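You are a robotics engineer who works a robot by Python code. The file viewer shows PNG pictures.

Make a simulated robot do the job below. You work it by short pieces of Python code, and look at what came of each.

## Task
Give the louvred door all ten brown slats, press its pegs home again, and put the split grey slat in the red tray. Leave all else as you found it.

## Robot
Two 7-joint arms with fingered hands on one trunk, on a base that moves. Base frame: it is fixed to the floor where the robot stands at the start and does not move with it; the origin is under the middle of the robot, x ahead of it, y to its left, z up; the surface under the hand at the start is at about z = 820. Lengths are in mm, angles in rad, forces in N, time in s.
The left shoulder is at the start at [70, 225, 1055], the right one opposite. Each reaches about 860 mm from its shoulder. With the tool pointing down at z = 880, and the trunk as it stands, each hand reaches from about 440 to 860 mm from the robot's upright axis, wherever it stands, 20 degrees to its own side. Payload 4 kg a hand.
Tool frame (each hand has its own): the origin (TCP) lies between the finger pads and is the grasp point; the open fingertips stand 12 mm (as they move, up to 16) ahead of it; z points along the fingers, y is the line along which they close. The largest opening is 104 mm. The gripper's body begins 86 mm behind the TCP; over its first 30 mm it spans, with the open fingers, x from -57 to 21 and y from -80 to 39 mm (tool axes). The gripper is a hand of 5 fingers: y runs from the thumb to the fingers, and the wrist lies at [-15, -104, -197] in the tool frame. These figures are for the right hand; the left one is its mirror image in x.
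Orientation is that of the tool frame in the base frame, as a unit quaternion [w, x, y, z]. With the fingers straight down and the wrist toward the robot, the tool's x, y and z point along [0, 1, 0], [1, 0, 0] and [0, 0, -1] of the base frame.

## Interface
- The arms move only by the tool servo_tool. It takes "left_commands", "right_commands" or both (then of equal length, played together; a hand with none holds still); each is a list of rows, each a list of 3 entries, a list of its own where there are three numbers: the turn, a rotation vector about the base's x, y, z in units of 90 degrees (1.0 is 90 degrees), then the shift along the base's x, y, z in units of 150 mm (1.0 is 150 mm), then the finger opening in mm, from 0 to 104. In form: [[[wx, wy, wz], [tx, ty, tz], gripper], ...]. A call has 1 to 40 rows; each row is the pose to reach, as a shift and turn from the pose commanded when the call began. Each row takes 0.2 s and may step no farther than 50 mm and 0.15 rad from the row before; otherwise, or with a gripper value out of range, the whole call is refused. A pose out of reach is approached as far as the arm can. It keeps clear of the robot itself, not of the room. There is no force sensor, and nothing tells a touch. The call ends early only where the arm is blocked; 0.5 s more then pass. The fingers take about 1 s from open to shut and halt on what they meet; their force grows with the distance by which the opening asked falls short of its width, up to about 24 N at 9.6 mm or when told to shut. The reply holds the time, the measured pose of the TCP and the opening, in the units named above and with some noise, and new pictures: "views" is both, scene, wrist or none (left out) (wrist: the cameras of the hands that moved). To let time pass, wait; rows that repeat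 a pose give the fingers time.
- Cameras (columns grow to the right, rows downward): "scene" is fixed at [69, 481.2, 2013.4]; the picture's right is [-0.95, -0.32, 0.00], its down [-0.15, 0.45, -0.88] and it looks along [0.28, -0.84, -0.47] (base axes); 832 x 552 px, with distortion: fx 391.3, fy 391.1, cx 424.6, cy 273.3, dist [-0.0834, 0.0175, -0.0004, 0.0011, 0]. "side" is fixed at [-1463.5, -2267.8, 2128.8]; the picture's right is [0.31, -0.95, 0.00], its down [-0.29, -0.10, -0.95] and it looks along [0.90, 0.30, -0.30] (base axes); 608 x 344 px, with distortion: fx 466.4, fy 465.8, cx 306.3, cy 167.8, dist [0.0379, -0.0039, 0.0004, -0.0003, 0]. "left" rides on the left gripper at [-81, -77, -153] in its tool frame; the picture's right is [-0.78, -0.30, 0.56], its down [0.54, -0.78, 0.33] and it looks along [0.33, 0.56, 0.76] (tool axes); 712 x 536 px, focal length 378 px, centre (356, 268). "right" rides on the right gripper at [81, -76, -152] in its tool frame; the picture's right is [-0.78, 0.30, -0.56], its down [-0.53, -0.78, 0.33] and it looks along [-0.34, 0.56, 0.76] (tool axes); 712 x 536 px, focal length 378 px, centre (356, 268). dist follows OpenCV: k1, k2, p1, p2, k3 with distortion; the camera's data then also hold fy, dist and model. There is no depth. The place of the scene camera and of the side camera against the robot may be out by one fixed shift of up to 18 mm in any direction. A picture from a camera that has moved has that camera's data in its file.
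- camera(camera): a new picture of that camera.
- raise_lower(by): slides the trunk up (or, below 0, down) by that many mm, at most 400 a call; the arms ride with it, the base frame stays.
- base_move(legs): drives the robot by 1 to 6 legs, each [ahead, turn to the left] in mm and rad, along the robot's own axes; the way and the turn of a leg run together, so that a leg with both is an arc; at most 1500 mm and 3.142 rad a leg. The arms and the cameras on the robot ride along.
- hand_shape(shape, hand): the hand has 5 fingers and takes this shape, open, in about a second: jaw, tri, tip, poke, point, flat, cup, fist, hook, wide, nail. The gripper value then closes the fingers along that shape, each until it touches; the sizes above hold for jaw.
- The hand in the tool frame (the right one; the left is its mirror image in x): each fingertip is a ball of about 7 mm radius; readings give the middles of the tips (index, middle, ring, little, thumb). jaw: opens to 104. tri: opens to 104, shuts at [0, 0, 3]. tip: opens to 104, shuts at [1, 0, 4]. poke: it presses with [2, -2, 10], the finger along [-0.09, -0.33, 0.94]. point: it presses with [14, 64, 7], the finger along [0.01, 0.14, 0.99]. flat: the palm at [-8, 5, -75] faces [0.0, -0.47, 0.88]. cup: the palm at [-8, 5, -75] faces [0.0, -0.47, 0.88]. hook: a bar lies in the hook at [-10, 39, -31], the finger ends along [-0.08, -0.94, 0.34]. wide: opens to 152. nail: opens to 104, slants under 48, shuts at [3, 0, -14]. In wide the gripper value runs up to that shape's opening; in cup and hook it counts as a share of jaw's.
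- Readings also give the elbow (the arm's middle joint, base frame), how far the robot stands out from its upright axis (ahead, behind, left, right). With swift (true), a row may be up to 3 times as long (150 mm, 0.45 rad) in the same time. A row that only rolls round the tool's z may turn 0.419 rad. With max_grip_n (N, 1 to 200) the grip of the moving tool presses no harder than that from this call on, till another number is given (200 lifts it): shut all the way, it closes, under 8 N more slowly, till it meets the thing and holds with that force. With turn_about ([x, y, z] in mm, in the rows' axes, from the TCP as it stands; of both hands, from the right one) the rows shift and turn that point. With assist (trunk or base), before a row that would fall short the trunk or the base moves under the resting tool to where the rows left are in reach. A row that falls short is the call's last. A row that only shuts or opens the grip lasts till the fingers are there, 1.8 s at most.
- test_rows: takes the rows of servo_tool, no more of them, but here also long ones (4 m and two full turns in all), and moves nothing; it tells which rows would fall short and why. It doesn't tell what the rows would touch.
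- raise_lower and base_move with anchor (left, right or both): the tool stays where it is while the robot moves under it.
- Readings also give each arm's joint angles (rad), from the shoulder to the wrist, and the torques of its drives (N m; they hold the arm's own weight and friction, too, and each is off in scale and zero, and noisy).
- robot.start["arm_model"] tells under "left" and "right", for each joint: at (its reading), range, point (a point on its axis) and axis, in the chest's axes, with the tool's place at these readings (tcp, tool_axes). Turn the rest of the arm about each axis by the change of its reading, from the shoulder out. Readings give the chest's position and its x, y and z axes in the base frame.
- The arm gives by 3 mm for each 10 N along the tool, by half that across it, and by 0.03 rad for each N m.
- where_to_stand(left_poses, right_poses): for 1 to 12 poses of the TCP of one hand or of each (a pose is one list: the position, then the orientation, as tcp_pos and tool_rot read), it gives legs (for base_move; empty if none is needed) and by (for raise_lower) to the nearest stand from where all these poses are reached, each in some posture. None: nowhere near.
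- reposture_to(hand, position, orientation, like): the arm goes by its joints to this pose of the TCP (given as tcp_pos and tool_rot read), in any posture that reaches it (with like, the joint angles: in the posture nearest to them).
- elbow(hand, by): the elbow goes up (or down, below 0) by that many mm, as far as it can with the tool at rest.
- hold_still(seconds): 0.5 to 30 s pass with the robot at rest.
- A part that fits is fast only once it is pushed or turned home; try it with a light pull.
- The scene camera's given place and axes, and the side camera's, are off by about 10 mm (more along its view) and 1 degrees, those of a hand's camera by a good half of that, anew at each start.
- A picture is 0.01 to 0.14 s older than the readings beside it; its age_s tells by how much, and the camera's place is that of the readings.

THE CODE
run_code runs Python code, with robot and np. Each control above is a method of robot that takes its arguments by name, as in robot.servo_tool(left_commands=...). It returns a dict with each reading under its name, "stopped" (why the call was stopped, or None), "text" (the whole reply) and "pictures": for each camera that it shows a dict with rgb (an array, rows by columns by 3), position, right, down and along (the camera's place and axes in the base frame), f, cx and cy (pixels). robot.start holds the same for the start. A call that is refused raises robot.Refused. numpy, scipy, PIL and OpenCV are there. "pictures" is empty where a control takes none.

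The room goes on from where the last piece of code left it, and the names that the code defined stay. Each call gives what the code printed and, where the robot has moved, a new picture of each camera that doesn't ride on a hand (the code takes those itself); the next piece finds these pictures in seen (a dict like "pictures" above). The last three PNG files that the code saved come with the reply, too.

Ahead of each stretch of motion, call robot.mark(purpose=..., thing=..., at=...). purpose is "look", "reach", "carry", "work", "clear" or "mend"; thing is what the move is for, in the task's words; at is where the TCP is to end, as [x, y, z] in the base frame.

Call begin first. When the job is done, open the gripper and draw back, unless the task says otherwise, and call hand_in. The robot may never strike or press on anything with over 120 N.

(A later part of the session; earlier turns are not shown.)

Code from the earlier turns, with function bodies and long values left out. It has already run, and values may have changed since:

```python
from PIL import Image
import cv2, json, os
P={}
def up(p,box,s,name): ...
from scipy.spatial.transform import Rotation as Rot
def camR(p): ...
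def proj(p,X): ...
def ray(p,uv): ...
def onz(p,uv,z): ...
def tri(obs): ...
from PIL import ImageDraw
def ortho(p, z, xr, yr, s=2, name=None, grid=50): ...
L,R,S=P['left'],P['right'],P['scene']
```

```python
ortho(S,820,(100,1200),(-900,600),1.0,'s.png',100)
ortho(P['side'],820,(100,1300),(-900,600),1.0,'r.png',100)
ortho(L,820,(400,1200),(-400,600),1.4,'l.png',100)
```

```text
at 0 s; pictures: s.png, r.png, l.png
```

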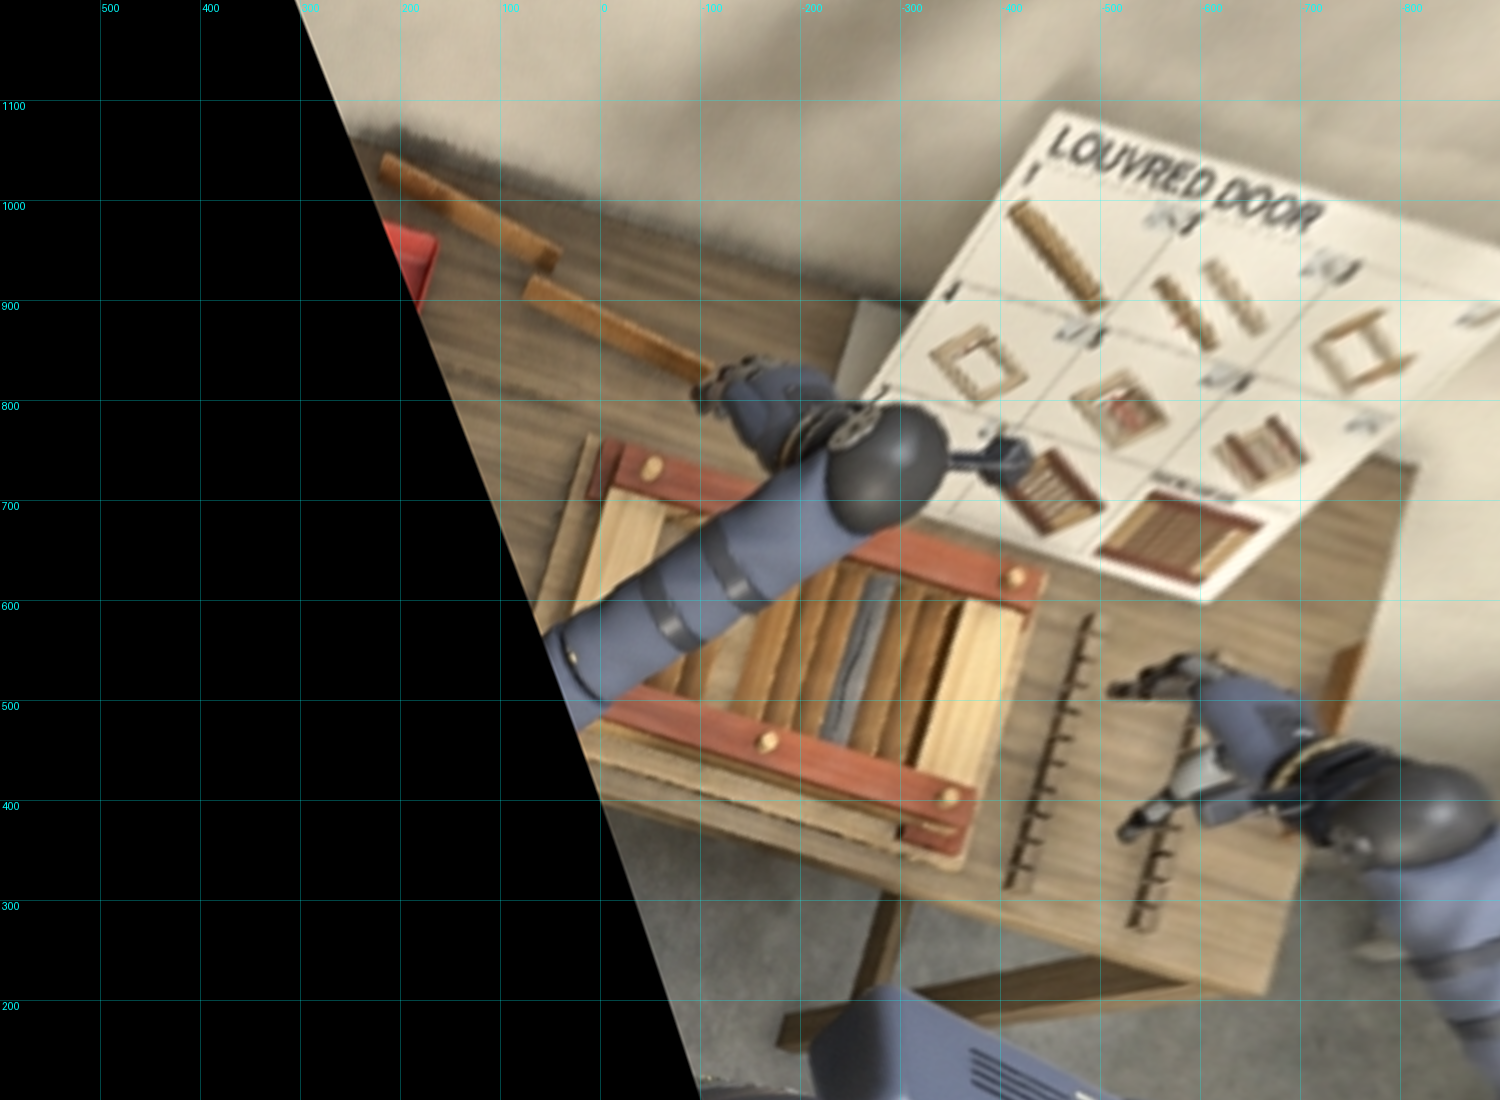

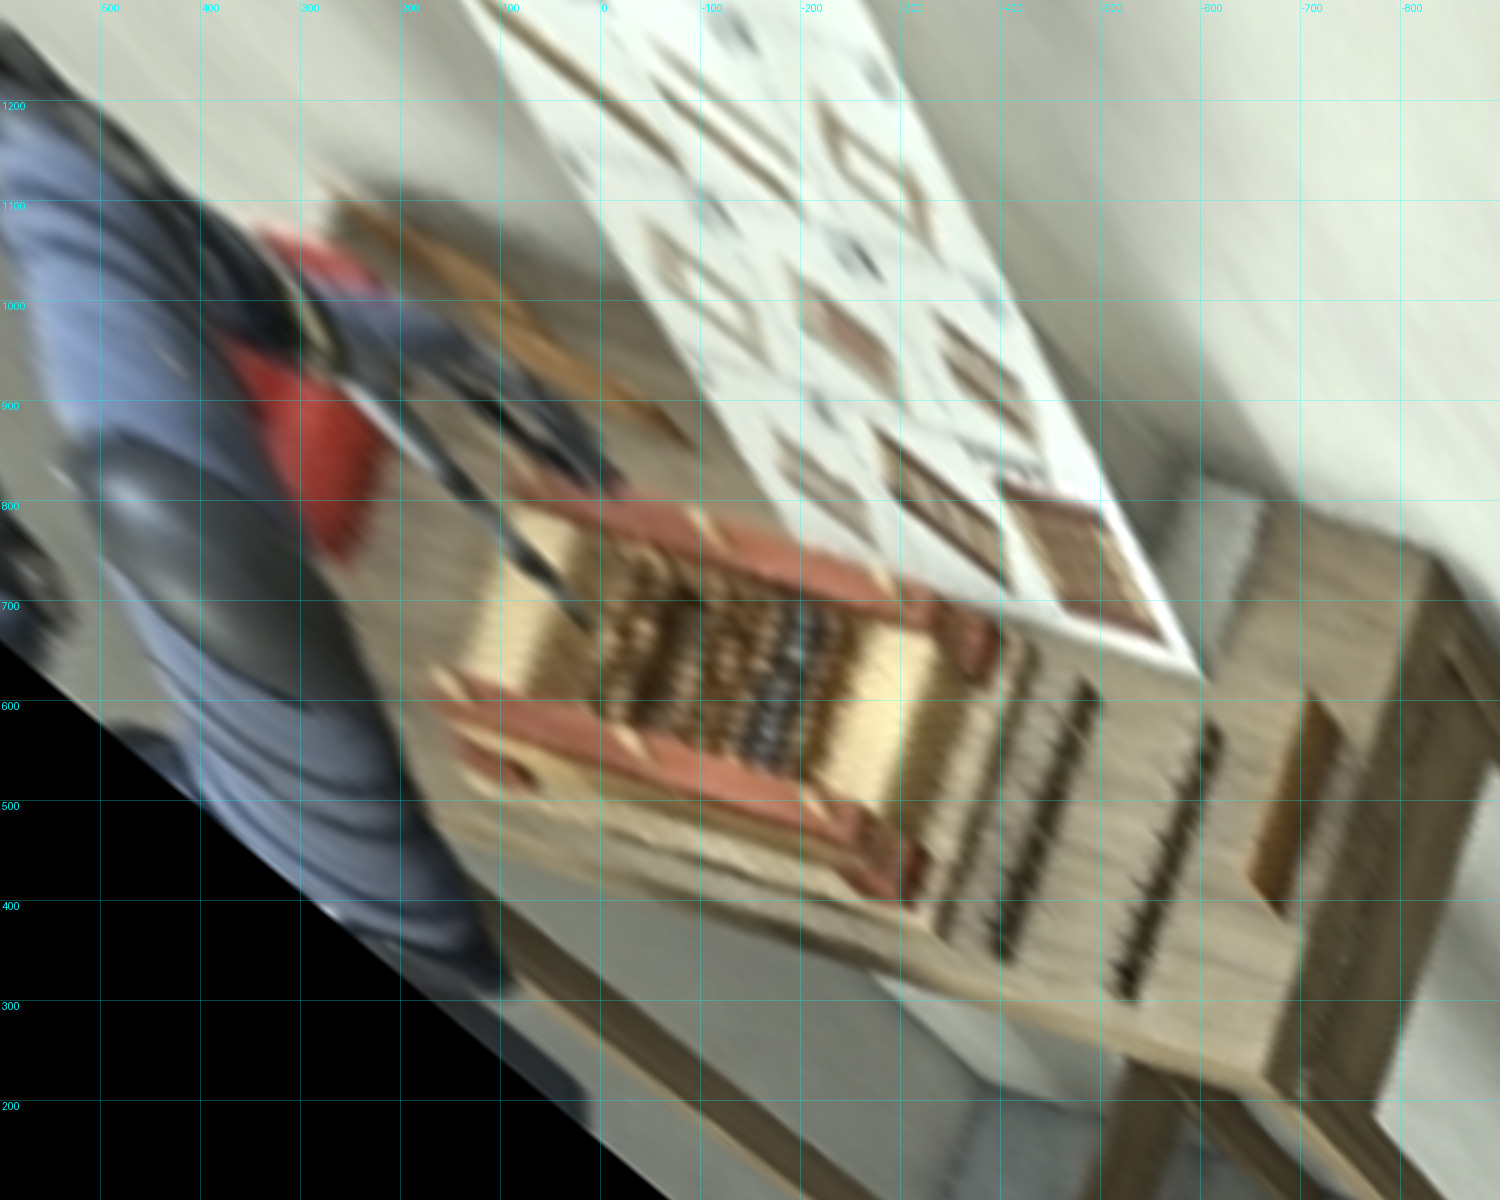

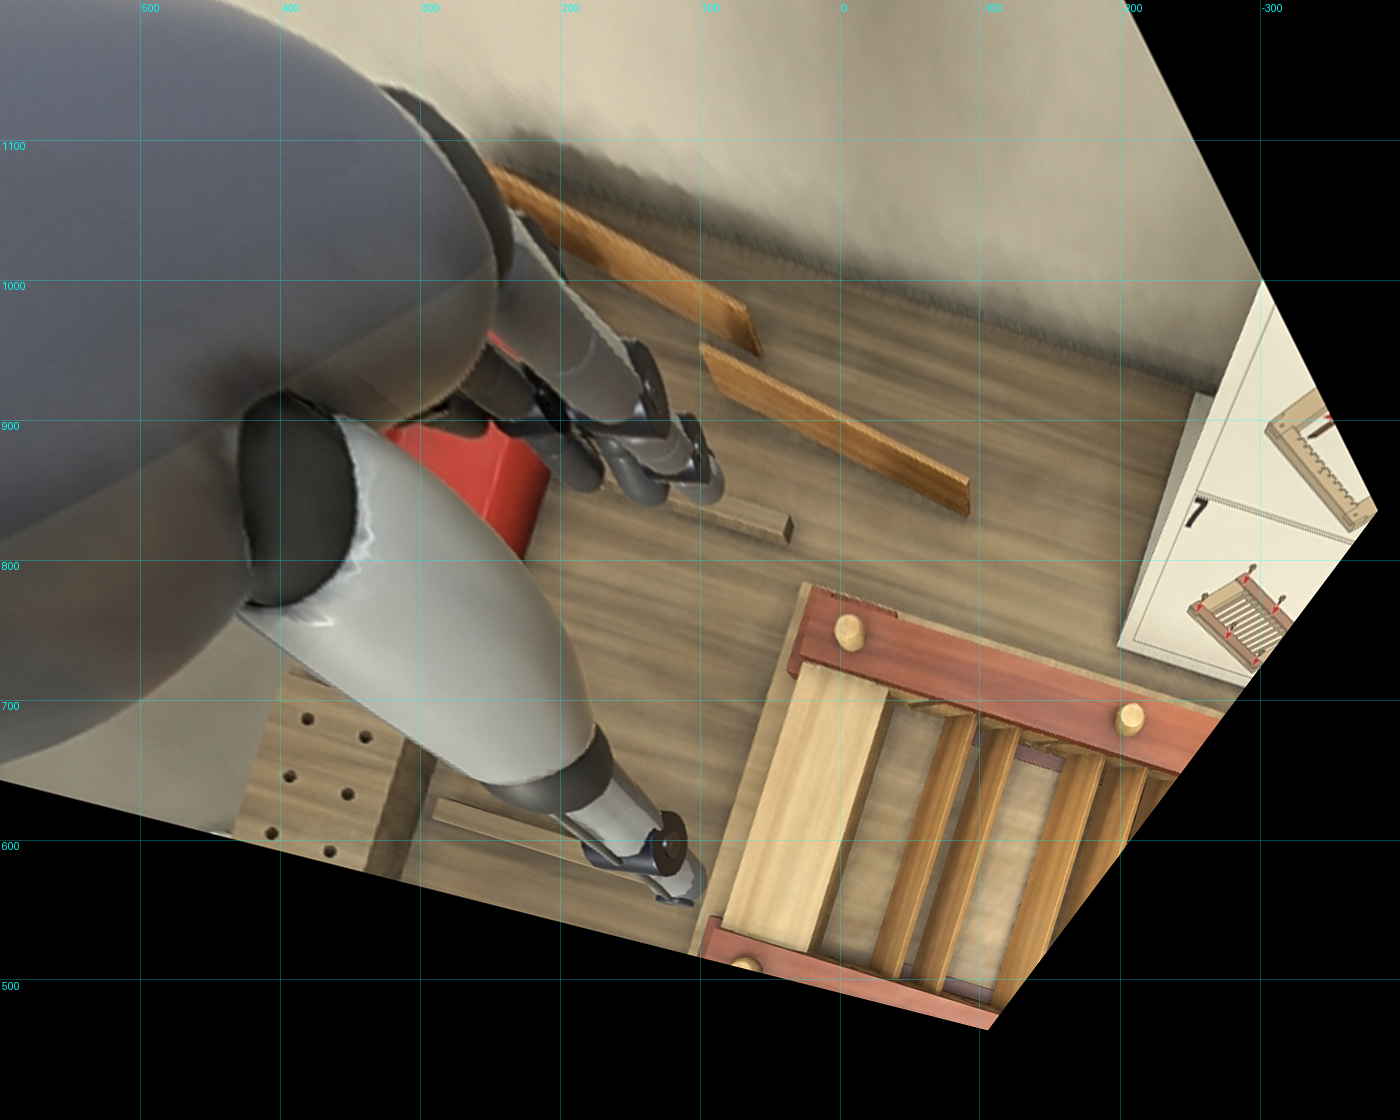

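```python
import pickle,time
def q2R(q): return Rot.from_quat([q[1],q[2],q[3],q[0]])
def R2q(R):
    q=(R if isinstance(R,Rot) else Rot.from_matrix(R)).as_quat(); return [float(q[3]),float(q[0]),float(q[1]),float(q[2])]
V=[]
def snap(cam,n=6,tag=''):
    ims=[];pos=[];Rs=[];tp=[];tq=[];rr=[]
    for i in range(n):
        r=robot.camera(camera=cam);p=r['pictures'][cam];rr.append(r)
        ims.append(p['rgb'].astype(np.float32));pos.append(p['position']);Rs.append(camR(p))
    v=dict(p);v['rgb']=np.clip(np.mean(ims,0)+.5,0,255).astype(np.uint8);v['cam']=cam;v['tag']=tag
    v['position']=np.mean(pos,0);M=Rot.from_matrix(np.array(Rs)).mean().as_matrix();v['right'],v['down'],v['along']=M
    v['pos_sd']=np.std(pos,0);v['im_sd']=float(np.std(ims,0).mean());v['r']={k:x for k,x in rr[-1].items() if k not in('pictures','text')}
    v['rs']=[{k:x for k,x in r.items() if k not in('pictures','text')} for r in rr]
    V.append(v);v['id']=len(V)-1
    return v
for c in ['left','right','scene','side']:
    v=snap(c,8,'start');print(v['id'],c,v['position'],v['pos_sd'],v['im_sd'])
print(V[0]['r'])
print([r.get('left_tcp_pos') for r in V[0]['rs']]); print([r.get('left_tool_rot') for r in V[0]['rs']])
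up(V[2],(380,330,700,552),4,'s.png')
up(V[0],(380,150,712,536),3.5,'l.png')
```

```text
0 left [ 533.7 -101.  1203.4] [0. 0. 0.] 6.770901679992676
1 right [ 311.9 -269.2 1182.5] [0. 0. 0.] 3.2484405040740967
2 scene [  69.   481.2 2013.4] [0. 0. 0.] 0.6902762651443481
3 side [-1463.5 -2267.8  2128.8] [0. 0. 0.] 0.7120455503463745
{'stopped': None, 'taken': ''}
[None, None, None, None, None, None, None, None]
[None, None, None, None, None, None, None, None]
at 0 s; pictures: s.png, l.png
```

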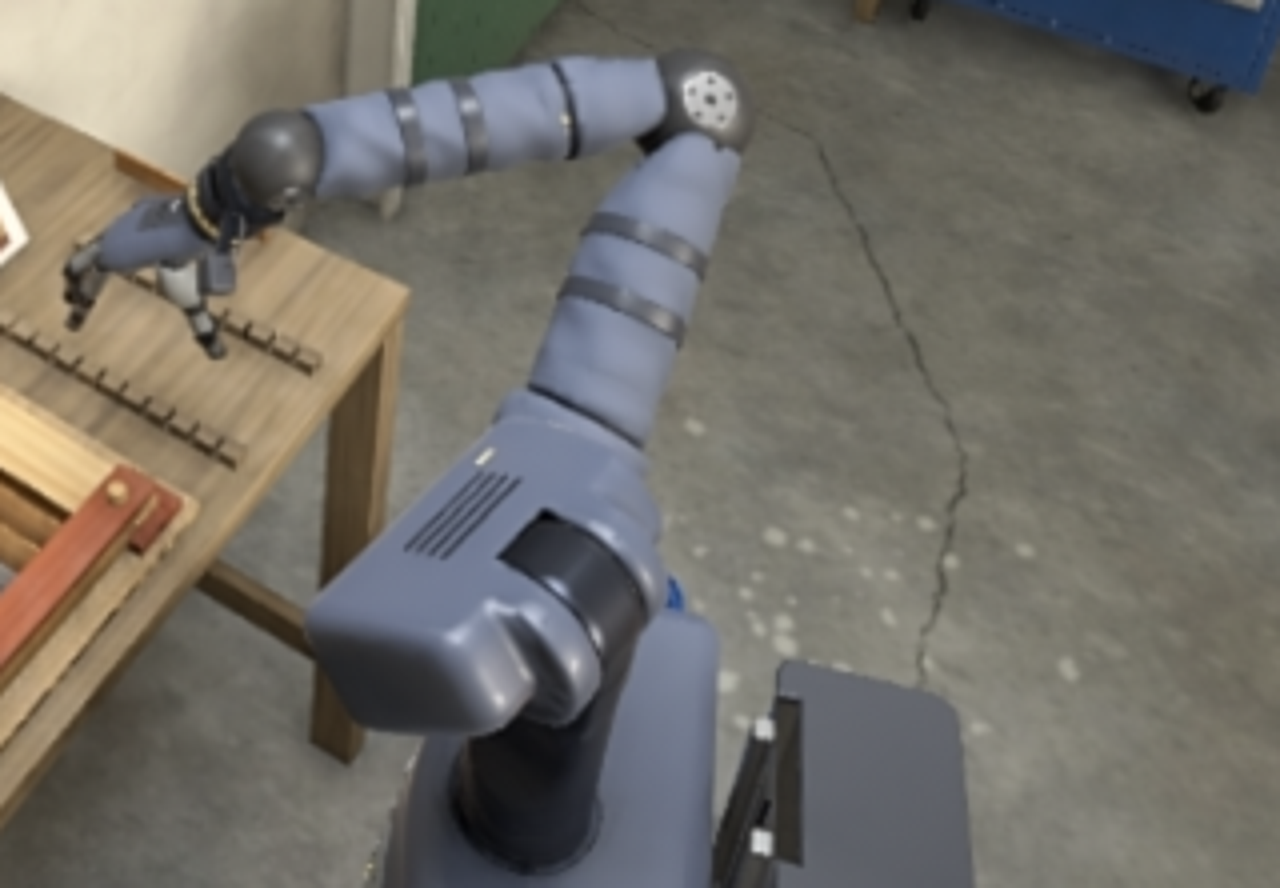

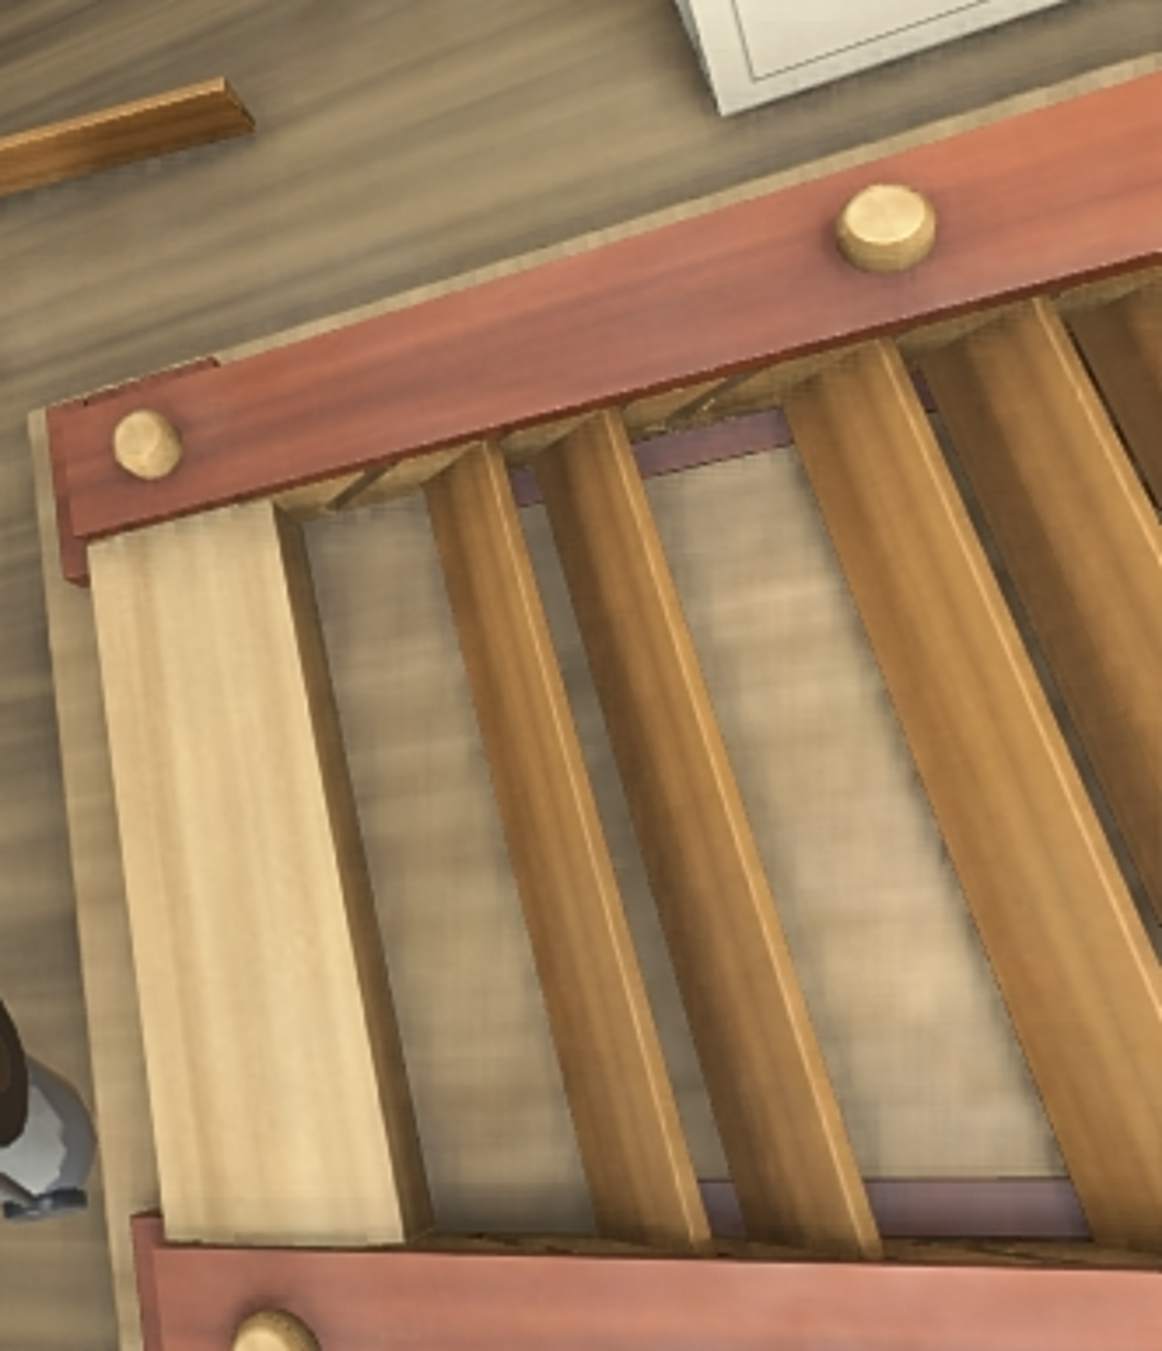

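```python
AM=robot.start['arm_model']
def fk(h,q,full=False):
    m=AM[h];R=np.eye(3);t=np.zeros(3);pts=[];axs=[]
    for i in range(7):
        a=np.array(m['axis'][i]);a=a/np.linalg.norm(a);p=np.array(m['point'][i])
        pts.append(R@p+t);axs.append(R@a)
        Ri=Rot.from_rotvec(a*(q[i]-m['at'][i])).as_matrix()
        t=t+R@(p-Ri@p);R=R@Ri
    X=R@np.array(m['tcp'])+t;M=R@np.array(m['tool_axes']).T
    return (X,M,np.array(pts),np.array(axs)) if full else (X,M)
def Rz(a): return Rot.from_euler('z',a).as_matrix()
def ik(h,X,M,stand=(0,0,0,1055),q0=None,iters=60):
    c=np.array([stand[0],stand[1],stand[3]]);B=Rz(stand[2])
    Xc=B.T@(np.array(X)-c);Mc=B.T@M
    lo,hi=np.array(AM[h]['range']).T
    q=np.array(AM[h]['at'] if q0 is None else q0,float)
    for it in range(iters):
        x,m,pts,axs=fk(h,q,True)
        e=np.r_[(Xc-x)/300,Rot.from_matrix(Mc@m.T).as_rotvec()]
        if np.linalg.norm(e)<1e-4 and it>25: break
        J=np.vstack([np.cross(axs,x-pts).T/300,axs.T])
        w=np.ones(7)
        for k in range(3):
            Jw=J*w;Jp=(Jw.T@np.linalg.inv(Jw@Jw.T+1e-4*np.eye(6)))*w[:,None]
            s=(q-(lo+hi)/2)/((hi-lo)/2)
            dq=Jp@e+(np.eye(7)-Jp@J)@(-0.1*s**5*w)*(it<iters-8)
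            bad=((q>=hi-1e-6)&(dq>0))|((q<=lo+1e-6)&(dq<0))
            if not bad.any():break
            w[bad]=0
        n=np.abs(dq).max()
        if n>0.3:dq*=0.3/n
        q=np.clip(q+dq,lo,hi)
    x,m,pts,axs=fk(h,q,True)
    return q,np.linalg.norm(Xc-x),np.linalg.norm(Rot.from_matrix(Mc@m.T).as_rotvec()),np.minimum(q-lo,hi-q).min(),B@pts[3]+c
TH=np.radians(-17.0)
def W(u,v,z): return Rz(TH)@np.array([u,v,z],float)
def T(X): return Rz(TH).T@np.array(X,float)
R0=np.array([[0,1,0],[1,0,0],[0,0,-1.]]).T
def down(yaw): return Rz(TH+np.radians(yaw))@R0   # yaw of tool y against the table's depth axis
for n,X in dict(nl=(507,62,870),nm=(455,-125,870),nr=(400,-310,870),fl=(715,-20,870),fm=(660,-195,870),fr=(605,-375,870),block=(610,330,860),tray=(850,280,860),A=(875,0,850),B=(1000,140,850),C=(470,-690,850),edge=(385,-160,820)).items(): print(n,T(X))
print('shoulder pts',fk('left',AM['left']['at'],True)[2])
# base outline from the scene camera
for z in (250,300,350): print(z,[onz(V[2],uv,z) for uv in [(380+425/4,330+740/4),(380+715/4,330+625/4),(380+375/4,330+885/4)]])
for z in (1250,1350,1450): print(z,[onz(V[2],uv,z) for uv in [(380+310/4,330+610/4),(380+500/4,330+420/4)]])
rowsq=lambda X,M:list(map(float,X))+R2q(M)
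print(robot.where_to_stand(left_poses=[rowsq(W(912,425,850),down(0))])['text'])
print(robot.where_to_stand(left_poses=[rowsq(W(912,425,850),down(0)),rowsq(W(470,-180,875),down(-30)),rowsq(W(690,-180,875),down(-30)),rowsq(W(490,495,870),down(0))])['text'])
```

```text
nl [466.72 207.52 870.  ]
nm [471.67  13.49 870.  ]
nr [ 473.16 -179.51  870.  ]
fl [689.61 189.92 870.  ]
fm [688.17   6.49 870.  ]
fr [ 688.2  -181.73  870.  ]
block [486.86 493.93 860.  ]
tray [730.99 516.28 860.  ]
A [836.77 255.83 850.  ]
B [915.37 426.25 850.  ]
C [ 651.2  -522.44  850.  ]
edge [414.96 -40.45 820.  ]
shoulder pts [[ 69.8 155.2   0. ]
 [ 69.8 225.2   0. ]
 [167.5 216.2 -13.5]
 [396.5 183.1 -29.2]
 [444.3 123.9  37.5]
 [505.7  -4.4 193.1]
 [538.8  -4.4 149.1]]
250 [array([ 119.25, -543.94,  250.  ]), array([-187.66, -787.23,  250.  ]), array([ 138.72, -373.63,  250.  ])]
300 [array([ 117.82, -514.87,  300.  ]), array([-180.39, -751.26,  300.  ]), array([ 136.75, -349.39,  300.  ])]
350 [array([ 116.4, -485.8,  350. ]), array([-173.11, -715.3 ,  350.  ]), array([ 134.77, -325.15,  350.  ])]
1250 [array([ 161.54,  -13.05, 1250.  ]), array([  85.37, -165.9 , 1250.  ])]
1350 [array([ 149.42,   51.69, 1350.  ]), array([  83.23,  -81.13, 1350.  ])]
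1450 [array([ 137.29,  116.43, 1450.  ]), array([  81.08,    3.63, 1450.  ])]
legs: [[0.0, -0.321], [237.2, 0.0], [0.0, -0.202]]
by: 0.0
legs: [[0.0, -0.321], [237.2, 0.0], [0.0, -0.726]]
by: 100.0
at 0 s; pictures: scene, side
```

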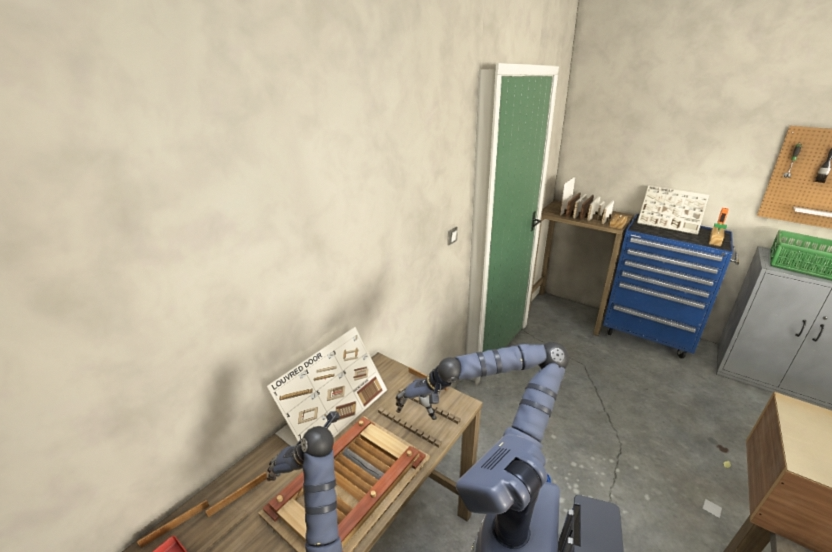

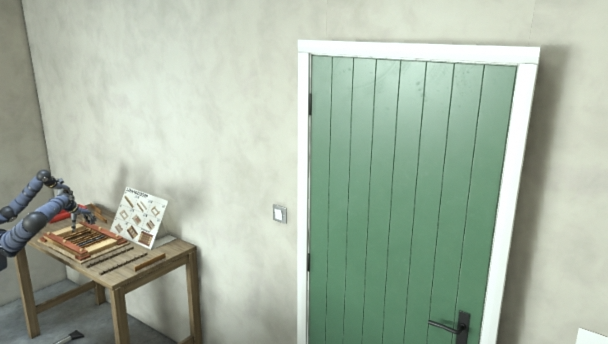

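```python
def tiltR(yaw,tilt):
    # tool turned by yaw, then leaned about the table's depth axis so that the fingers point down and toward +v
    return Rot.from_rotvec(W(1,0,0)*np.radians(tilt)).as_matrix()@down(yaw)
print(T(tiltR(-90,40)[:,2]),T(tiltR(-90,40)[:,1]))
def best(h,X,Ms,stand,seeds):
    b=None
    for k,M in enumerate(Ms):
        for s in seeds:
            q,ep,er,mg,el=ik(h,X,M,stand,s,40)
            sc=mg-ep/20-er*10
            if b is None or sc>b[0]: b=(sc,k,q,ep,er,el)
    return b
seedsL=[AM['left']['at'],AM['right']['at'],[1.2,1.0,-0.3,1.5,1.2,-1.2,0.6]]
tasks={'nl':(W(468,200,875),[down(y) for y in(-60,-30,0)]),'nm':(W(470,10,875),[down(y) for y in(-60,-30,0)]),'nr':(W(470,-180,875),[down(y) for y in(-90,-60,-30)]),
'fr':(W(688,-180,875),[down(y) for y in(-60,-40)]),'blk':(W(487,494,875),[down(y) for y in(-30,0,30)]),
'stripN':(W(470,10,860),[down(0)]),'stripF':(W(688,10,860),[down(0)]),'rest':(W(660,350,840),[down(-90)]),'rest+':(W(660,350,840),[down(90)]),
'grey':(W(580,-85,850),[tiltR(-90,35)]),'s1':(W(580,115,850),[tiltR(-90,35)]),'tray':(W(730,516,880),[down(y) for y in(-90,-60)]),'A':(W(837,256,845),[down(-10)]),'B':(W(915,426,845),[down(-10)])}
t0=time.time()
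for (u,v,hd,z) in [(0,0,17,1055),(100,0,0,1155),(130,50,-10,1155),(130,100,-20,1155),(170,100,-20,1155),(170,100,-20,1255),(200,150,-20,1205)]:
    X=W(u,v,0);st=(X[0],X[1],TH+np.radians(hd),z)
    print((u,v,hd,z),' '.join('%s %.2f'%(n,best('left',X,Ms,st,seedsL)[0]) for n,(X,Ms) in tasks.items()))
print(time.time()-t0)
```

```text
[-0.    0.64 -0.77] [ 0.   -0.77 -0.64]
(0, 0, 17, 1055) nl 0.62 nm 0.57 nr 0.07 fr -9.46 blk 0.69 stripN 0.35 stripF 0.05 rest -3.80 rest+ -0.09 grey -10.01 s1 0.21 tray -7.69 A -6.40 B -11.92
(100, 0, 0, 1155) nl 0.15 nm 0.21 nr 0.46 fr 0.30 blk 0.66 stripN 0.08 stripF 0.49 rest 0.40 rest+ 0.13 grey 0.32 s1 0.39 tray -1.00 A 0.89 B -3.99
(130, 50, -10, 1155) nl -1.24 nm 0.15 nr 0.50 fr 0.45 blk 0.41 stripN 0.12 stripF 0.34 rest 0.64 rest+ 0.13 grey 0.43 s1 0.38 tray 0.62 A 0.87 B 0.60
(130, 100, -20, 1155) nl -2.99 nm 0.15 nr 0.55 fr 0.55 blk 0.26 stripN 0.13 stripF 0.27 rest 0.72 rest+ 0.12 grey 0.43 s1 0.37 tray 0.60 A 0.85 B 0.98
(170, 100, -20, 1155) nl -4.74 nm 0.15 nr 0.51 fr 0.56 blk 0.21 stripN 0.12 stripF 0.19 rest 0.66 rest+ 0.11 grey 0.43 s1 0.36 tray 0.54 A 0.75 B 1.03
(170, 100, -20, 1255) nl -1.07 nm 0.18 nr 0.52 fr 0.53 blk 0.36 stripN 0.02 stripF 0.36 rest 0.76 rest+ 0.15 grey 0.49 s1 0.44 tray 0.69 A 0.91 B 1.03
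(200, 150, -20, 1205) nl -2.88 nm 0.15 nr 0.36 fr 0.41 blk 0.10 stripN 0.07 stripF 0.19 rest 0.55 rest+ -0.00 grey 0.34 s1 0.39 tray 0.63 A 0.71 B 1.09
12.44827914237976
at 0 s; pictures: none, as the robot has not moved
```

```python
Sd=V[3]
for n,uv in dict(head=(455/6,160+1045/6),shaft=(330/6,160+1100/6),legFL=(215/6,160+1060/6),legBL=(605/6,160+860/6)).items():
    X=onz(Sd,uv,10);print(n,X,T(X))
print('legFR',T(onz(V[2],(380+345/4,330+760/4),0)))
ortho(Sd,0,(-200,1200),(-900,700),0.8,'r.png',100)
ortho(V[2],0,(-400,1000),(-1200,200),0.8,'s.png',100)
for (u,v,hd,z) in [(115,35,-8,1180),(110,20,-8,1200),(120,20,-12,1200)]:
    X=W(u,v,0);st=(X[0],X[1],TH+np.radians(hd),z);print((u,v,hd,z))
    for n,(X,Ms) in tasks.items():
        b=best('left',X,Ms,st,seedsL);print('  ',n,'%.2f'%b[0],b[1],b[2],T(b[5]))
    for n,(X,Ms) in {'C':(W(650,-522,845),[down(90)]),'C-':(W(650,-522,845),[down(-90)]),'s8':(W(580,-85,850),[tiltR(90,35)]),'s8-':(W(580,-85,850),[tiltR(-90,35)])}.items():
        b=best('right',X,Ms,st,seedsL);print('  R',n,'%.2f'%b[0],b[1],b[2],T(b[5]))
```

```text
head [688.84 148.    10.  ] [615.47 342.94  10.  ]
shaft [569.68 208.5   10.  ] [483.83 365.95  10.  ]
legFL [585.88 390.72  10.  ] [446.05 544.95  10.  ]
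legBL [1044.56  247.74   10.  ] [926.48 542.32  10.  ]
legFR [ 393.55 -540.89    0.  ]
(115, 35, -8, 1180)
   nl 0.03 0 [ 0.18  1.45 -0.63  2.49  1.05 -0.77  0.14] [ 285.99  567.6  1130.7 ]
   nm 0.14 0 [ 0.67  0.63 -1.09  2.37  0.64 -1.38  0.51] [418.87 400.42 968.23]
   nr 0.51 0 [ 0.97  0.11 -1.3   1.78  0.95 -1.2   0.08] [490.25 225.9  997.37]
   fr 0.42 0 [ 1.11  0.02 -1.18  1.17  0.92 -1.07  0.13] [ 510.53  194.38 1040.76]
   blk 0.51 0 [-0.54  0.66  0.96  2.    1.34 -1.49 -0.68] [126.88 477.19 958.36]
   stripN 0.07 0 [ 1.17  0.33 -1.73  2.31  0.52 -1.94  2.01] [ 516.62  296.34 1052.12]
   stripF 0.42 0 [ 0.94  0.37 -1.16  1.72  0.39 -1.58  1.23] [ 486.42  314.91 1002.5 ]
   rest 0.57 0 [ 0.61  1.04 -0.58  1.36  1.76 -1.43 -1.38] [ 369.06  507.99 1044.61]
   rest+ 0.14 0 [ 1.23  0.94 -1.55  1.7   0.95 -1.87  2.48] [ 447.21  473.65 1110.23]
   grey 0.42 0 [ 1.24  0.01 -1.46  1.29  1.23 -1.55 -0.17] [ 523.49  189.73 1074.9 ]
   s1 0.40 0 [ 1.11  0.6  -1.32  1.81  1.21 -1.61 -0.28] [ 492.67  380.41 1057.28]
   tray 0.55 1 [ 0.88  1.03 -0.55  0.77  1.69 -1.46 -1.38] [ 400.41  503.46 1079.77]
   A 0.95 0 [ 0.87  0.68 -0.77  1.26  0.77 -1.06  0.34] [ 453.23  414.07 1020.8 ]
   B -0.76 0 [ 1.31  0.47 -0.46  0.04  0.97 -0.83 -0.69] [ 525.74  346.09 1120.63]
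  R C -2.86 0 [ 1.22  0.66 -0.68  0.33  1.36 -1.86 -2.1 ] [ 380.94 -423.52 1101.88]
  R C- 0.32 0 [ 0.9   0.76 -0.82  1.22  0.4  -1.69  1.64] [ 325.22 -439.69 1035.69]
  R s8 0.71 0 [ 0.55  0.51 -0.61  1.45  1.91 -1.3  -1.37] [ 296.89 -369.54  937.4 ]
  R s8- 0.23 0 [ 1.01  0.47 -1.2   1.78  1.08 -1.78  2.6 ] [ 391.46 -366.09 1025.55]
(110, 20, -8, 1200)
   nl 0.08 0 [ 0.22  1.49 -0.75  2.43  1.05 -0.66  0.09] [ 279.25  554.65 1163.15]
   nm 0.16 0 [ 0.57  0.67 -1.04  2.35  0.62 -1.33  0.42] [389.74 401.31 978.66]
   nr 0.55 0 [ 0.91  0.15 -1.28  1.79  0.93 -1.19  0.02] [ 474.83  226.76 1001.44]
   fr 0.45 0 [ 1.07  0.05 -1.17  1.18  0.91 -1.04  0.09] [ 500.9   190.08 1047.88]
   blk 0.57 0 [ 1.22  2.   -1.79  1.92  2.12 -0.5  -0.92] [ 140.61  554.41 1236.87]
   stripN 0.04 0 [ 0.9   0.42 -1.57  2.31  0.28 -1.96  1.77] [ 467.04  314.35 1007.76]
   stripF 0.47 0 [ 0.88  0.4  -1.12  1.71  0.35 -1.53  1.19] [ 469.27  309.74 1008.85]
   rest 0.58 0 [ 0.62  1.02 -0.62  1.27  1.77 -1.43 -1.46] [ 367.3   489.59 1061.88]
   rest+ 0.17 0 [ 1.14  0.95 -1.47  1.65  0.88 -1.83  2.42] [ 434.5   460.74 1113.77]
   grey 0.45 0 [ 1.19  0.05 -1.44  1.31  1.18 -1.53 -0.2 ] [ 515.07  187.52 1079.67]
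   s1 0.42 0 [ 1.04  0.62 -1.29  1.79  1.16 -1.59 -0.33] [ 476.49  374.49 1063.42]
   tray 0.54 1 [ 0.96  0.98 -0.59  0.58  1.67 -1.47 -1.51] [ 414.21  474.55 1101.79]
   A 1.00 0 [ 0.85  0.67 -0.75  1.19  0.78 -1.01  0.28] [ 445.52  396.78 1034.53]
   B -1.90 0 [ 1.27  0.47 -0.47  0.05  0.99 -0.83 -0.71] [ 517.27  333.5  1127.98]
  R C -2.70 0 [ 1.18  0.63 -0.68  0.33  1.37 -1.82 -2.1 ] [ 378.94 -431.45 1111.27]
  R C- 0.33 0 [ 0.86  0.7  -0.79  1.2   0.34 -1.68  1.65] [ 325.27 -441.26 1040.67]
  R s8 0.73 0 [ 0.55  0.47 -0.65  1.39  1.9  -1.27 -1.42] [ 297.4  -372.46  952.52]
  R s8- 0.22 0 [ 0.94  0.41 -1.16  1.72  1.   -1.79  2.57] [ 384.82 -361.13 1024.02]
(120, 20, -12, 1200)
   nl 0.02 0 [ 0.38  1.65 -1.03  2.49  0.89 -0.5   0.27] [ 309.38  547.74 1213.18]
   nm 0.09 0 [ 0.5   0.74 -1.    2.43  0.57 -1.34  0.48] [407.41 404.02 981.15]
   nr 0.62 0 [ 0.87  0.22 -1.26  1.87  0.88 -1.22  0.09] [494.4  225.14 994.76]
   fr 0.56 0 [ 1.02  0.16 -1.13  1.32  0.85 -1.08  0.17] [ 521.3   198.99 1036.49]
   blk 0.48 0 [-0.58  0.55  1.08  1.94  1.33 -1.52 -0.81] [137.37 439.34 967.2 ]
   stripN 0.03 0 [ 1.03  0.46 -1.71  2.37  0.37 -1.97  1.98] [ 515.68  296.35 1039.83]
   stripF 0.43 0 [ 0.84  0.49 -1.09  1.81  0.34 -1.58  1.24] [ 487.6   316.03 1006.47]
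   rest 0.74 0 [ 0.56  1.22 -0.74  1.37  1.97 -1.27 -1.5 ] [ 376.05  508.51 1102.28]
   rest+ 0.19 0 [ 1.12  1.08 -1.49  1.75  0.91 -1.82  2.49] [ 447.45  468.22 1125.96]
   grey 0.46 0 [ 1.17  0.16 -1.43  1.43  1.18 -1.55 -0.12] [ 539.64  193.09 1075.32]
   s1 0.41 0 [ 0.98  0.72 -1.24  1.9   1.15 -1.6  -0.28] [ 492.14  380.38 1060.77]
   tray 0.64 1 [ 0.82  1.18 -0.75  0.74  1.96 -1.36 -1.48] [ 405.91  496.64 1117.48]
   A 0.99 0 [ 0.74  0.8  -0.68  1.32  0.79 -1.02  0.34] [ 451.87  412.54 1034.21]
   B -0.26 0 [ 1.24  0.59 -0.57  0.07  1.18 -0.82 -0.74] [ 536.52  339.17 1124.87]
  R C -2.86 0 [ 1.2   0.56 -0.71  0.33  1.36 -1.81 -2.09] [ 374.21 -431.88 1111.32]
  R C- 0.33 0 [ 0.9   0.62 -0.82  1.17  0.32 -1.68  1.63] [ 324.99 -436.91 1038.41]
  R s8 0.72 0 [ 0.59  0.41 -0.7   1.37  1.88 -1.29 -1.42] [ 296.28 -368.61  951.94]
  R s8- 0.22 0 [ 0.96  0.34 -1.2   1.69  0.99 -1.79  2.55] [ 381.29 -358.5  1023.85]
at 0 s; pictures: r.png, s.png
```

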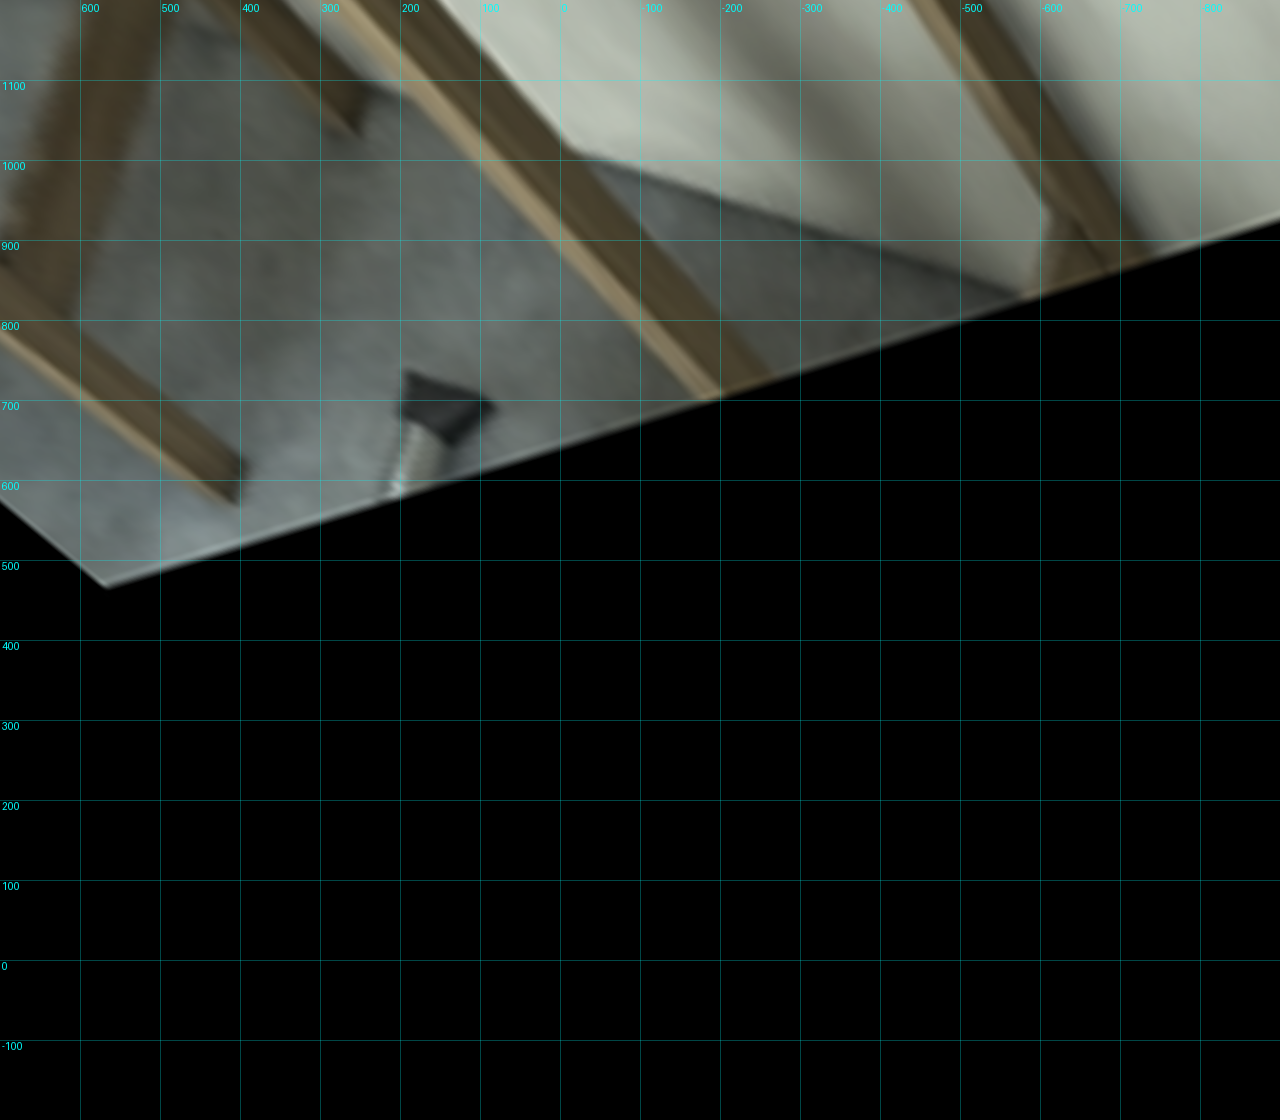

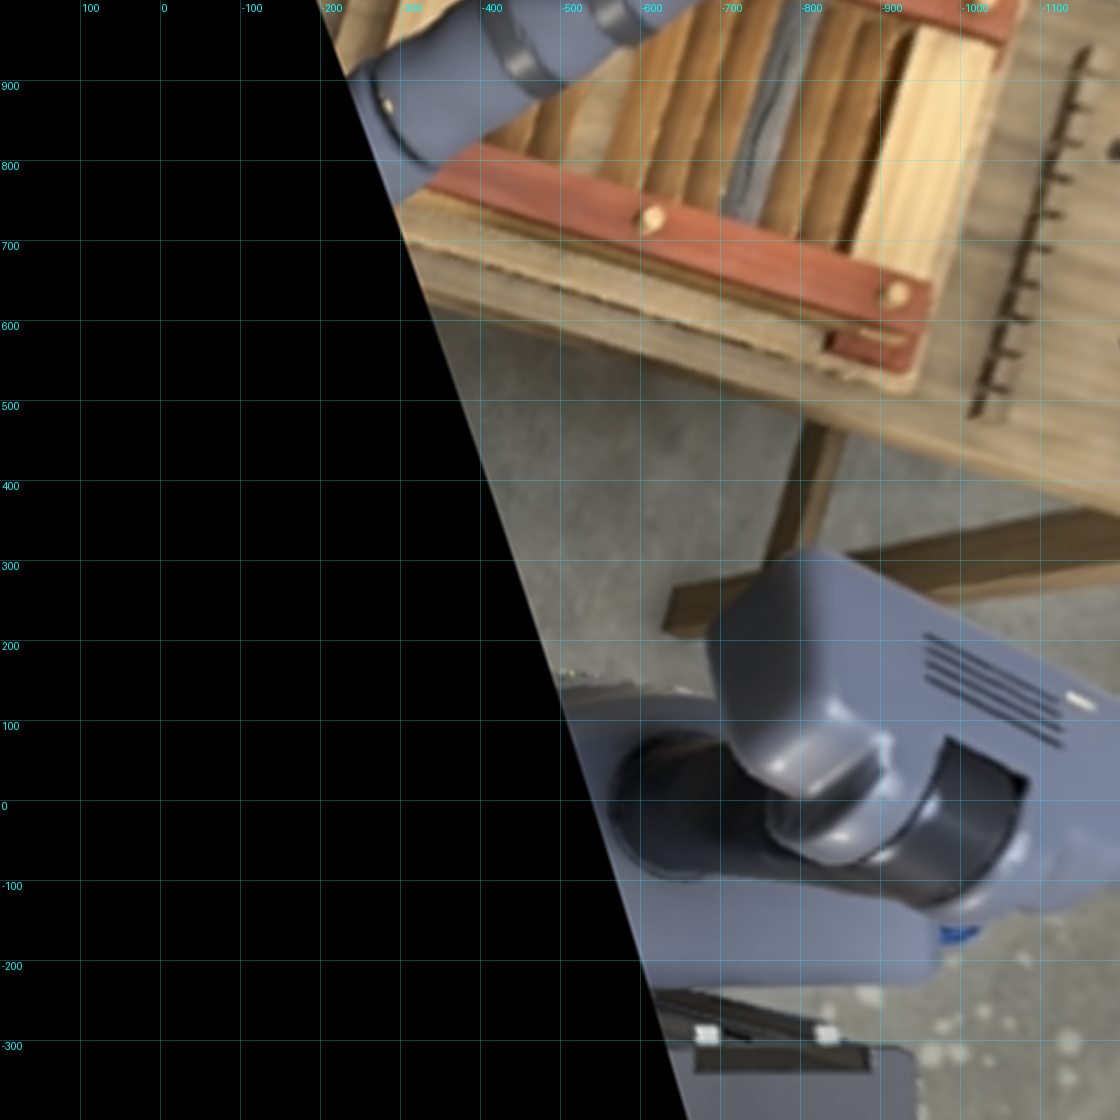

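```python
t1={'nl':(W(468,200,875),[down(y) for y in(-45,)]),'nl+':(W(468,200,940),[down(y) for y in(-45,)]),'nm':(W(470,10,875),[down(y) for y in(-45,)]),'nr':(W(470,-180,875),[down(y) for y in(-45,)]),
'fr':(W(688,-180,875),[down(y) for y in(-45,)]),'fl':(W(688,200,875),[down(y) for y in(-45,)]),'blk':(W(487,494,875),[down(y) for y in(-45,)]),'blk0':(W(487,494,875),[down(y) for y in(0,)]),
'stripN':(W(470,10,860),[down(0)]),'stripN+':(W(470,10,930),[down(0)]),'stripF':(W(688,10,860),[down(0)]),'rest':(W(660,380,840),[down(-90)]),'grey':(W(580,-85,850),[tiltR(-90,35)])}
for (u,v,hd,z) in [(20,6,-15,1155),(40,12,-15,1155),(60,18,-10,1155),(40,12,-25,1155),(40,12,-25,1100),(20,6,-35,1155),(60,-40,-15,1155),(60,-40,-15,1220),(80,-60,-10,1155)]:
    X=W(u,v,0);st=(X[0],X[1],TH+np.radians(hd),z)
    print((u,v,hd,z),' '.join('%s %.2f'%(n,best('left',X,Ms,st,seedsL)[0]) for n,(X,Ms) in t1.items()))
```

```text
(20, 6, -15, 1155) nl 0.16 nl+ 0.12 nm 0.20 nr 0.55 fr 0.56 fl 0.86 blk 0.59 blk0 0.56 stripN 0.15 stripN+ 0.17 stripF 0.54 rest 0.38 grey 0.43
(40, 12, -15, 1155) nl 0.09 nl+ 0.05 nm 0.15 nr 0.52 fr 0.57 fl 0.88 blk 0.57 blk0 0.50 stripN 0.12 stripN+ 0.13 stripF 0.50 rest 0.44 grey 0.43
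(60, 18, -10, 1155) nl 0.07 nl+ 0.03 nm 0.17 nr 0.53 fr 0.45 fl 0.85 blk 0.61 blk0 0.45 stripN 0.10 stripN+ 0.16 stripF 0.49 rest 0.41 grey 0.44
(40, 12, -25, 1155) nl 0.02 nl+ -0.37 nm 0.02 nr 0.44 fr 0.80 fl 0.78 blk 0.31 blk0 0.45 stripN 0.05 stripN+ -0.12 stripF 0.47 rest 0.54 grey 0.40
(40, 12, -25, 1100) nl -0.32 nl+ -0.25 nm -0.36 nr 0.41 fr 0.72 fl 0.75 blk 0.27 blk0 0.34 stripN -0.01 stripN+ -0.12 stripF 0.39 rest 0.57 grey 0.36
(20, 6, -35, 1155) nl 0.06 nl+ 0.01 nm -0.66 nr 0.32 fr 0.79 fl 0.79 blk 0.24 blk0 0.41 stripN -0.61 stripN+ -1.61 stripF 0.53 rest 0.31 grey 0.39
(60, -40, -15, 1155) nl 0.10 nl+ 0.05 nm 0.03 nr 0.39 fr 0.73 fl 0.86 blk 0.53 blk0 0.51 stripN 0.03 stripN+ -0.52 stripF 0.50 rest 0.43 grey 0.41
(60, -40, -15, 1220) nl 0.19 nl+ 0.10 nm 0.13 nr 0.47 fr 0.71 fl 0.94 blk 0.51 blk0 0.65 stripN 0.14 stripN+ 0.02 stripF 0.62 rest 0.50 grey 0.47
(80, -60, -10, 1155) nl 0.11 nl+ 0.07 nm 0.01 nr 0.36 fr 0.69 fl 0.87 blk 0.55 blk0 0.53 stripN 0.00 stripN+ -0.89 stripF 0.50 rest 0.36 grey 0.41
at 0 s; pictures: none, as the robot has not moved
```

```python
t1['rest2']=(W(650,330,840),[down(-90)]);t1['fr+']=(W(688,-180,940),[down(-40)])
for (u,v,hd,z) in [(0,0,-12,1155),(0,0,-12,1205),(0,0,-16,1205),(30,9,-8,1205),(30,9,-12,1205),(30,9,-12,1250)]:
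    X=W(u,v,0);st=(X[0],X[1],TH+np.radians(hd),z)
    print((u,v,hd,z),' '.join('%s %.2f'%(n,best('left',X,Ms,st,seedsL)[0]) for n,(X,Ms) in t1.items()))
```

```text
(0, 0, -12, 1155) nl 0.26 nl+ 0.22 nm 0.30 nr 0.61 fr 0.45 fl 0.84 blk 0.54 blk0 0.64 stripN 0.18 stripN+ 0.18 stripF 0.60 rest 0.31 grey 0.45 rest2 0.38 fr+ 0.46
(0, 0, -12, 1205) nl 0.32 nl+ 0.25 nm 0.36 nr 0.63 fr 0.42 fl 0.92 blk 0.63 blk0 0.70 stripN 0.26 stripN+ 0.17 stripF 0.69 rest -0.40 grey 0.47 rest2 0.44 fr+ 0.45
(0, 0, -16, 1205) nl 0.28 nl+ 0.21 nm 0.31 nr 0.65 fr 0.54 fl 0.94 blk 0.57 blk0 0.69 stripN 0.26 stripN+ 0.17 stripF 0.67 rest 0.25 grey 0.49 rest2 0.48 fr+ 0.57
(30, 9, -8, 1205) nl 0.26 nl+ 0.18 nm 0.33 nr 0.53 fr 0.34 fl 0.92 blk 0.66 blk0 0.61 stripN 0.21 stripN+ 0.14 stripF 0.65 rest 0.39 grey 0.38 rest2 0.46 fr+ 0.37
(30, 9, -12, 1205) nl 0.22 nl+ 0.14 nm 0.28 nr 0.61 fr 0.46 fl 0.94 blk 0.60 blk0 0.60 stripN 0.20 stripN+ 0.14 stripF 0.63 rest 0.43 grey 0.49 rest2 0.50 fr+ 0.48
(30, 9, -12, 1250) nl 0.30 nl+ 0.19 nm 0.36 nr 0.60 fr 0.42 fl 1.01 blk 0.67 blk0 0.66 stripN 0.30 stripN+ 0.16 stripF 0.71 rest 0.44 grey 0.46 rest2 0.55 fr+ 0.47
at 0 s; pictures: none, as the robot has not moved
```

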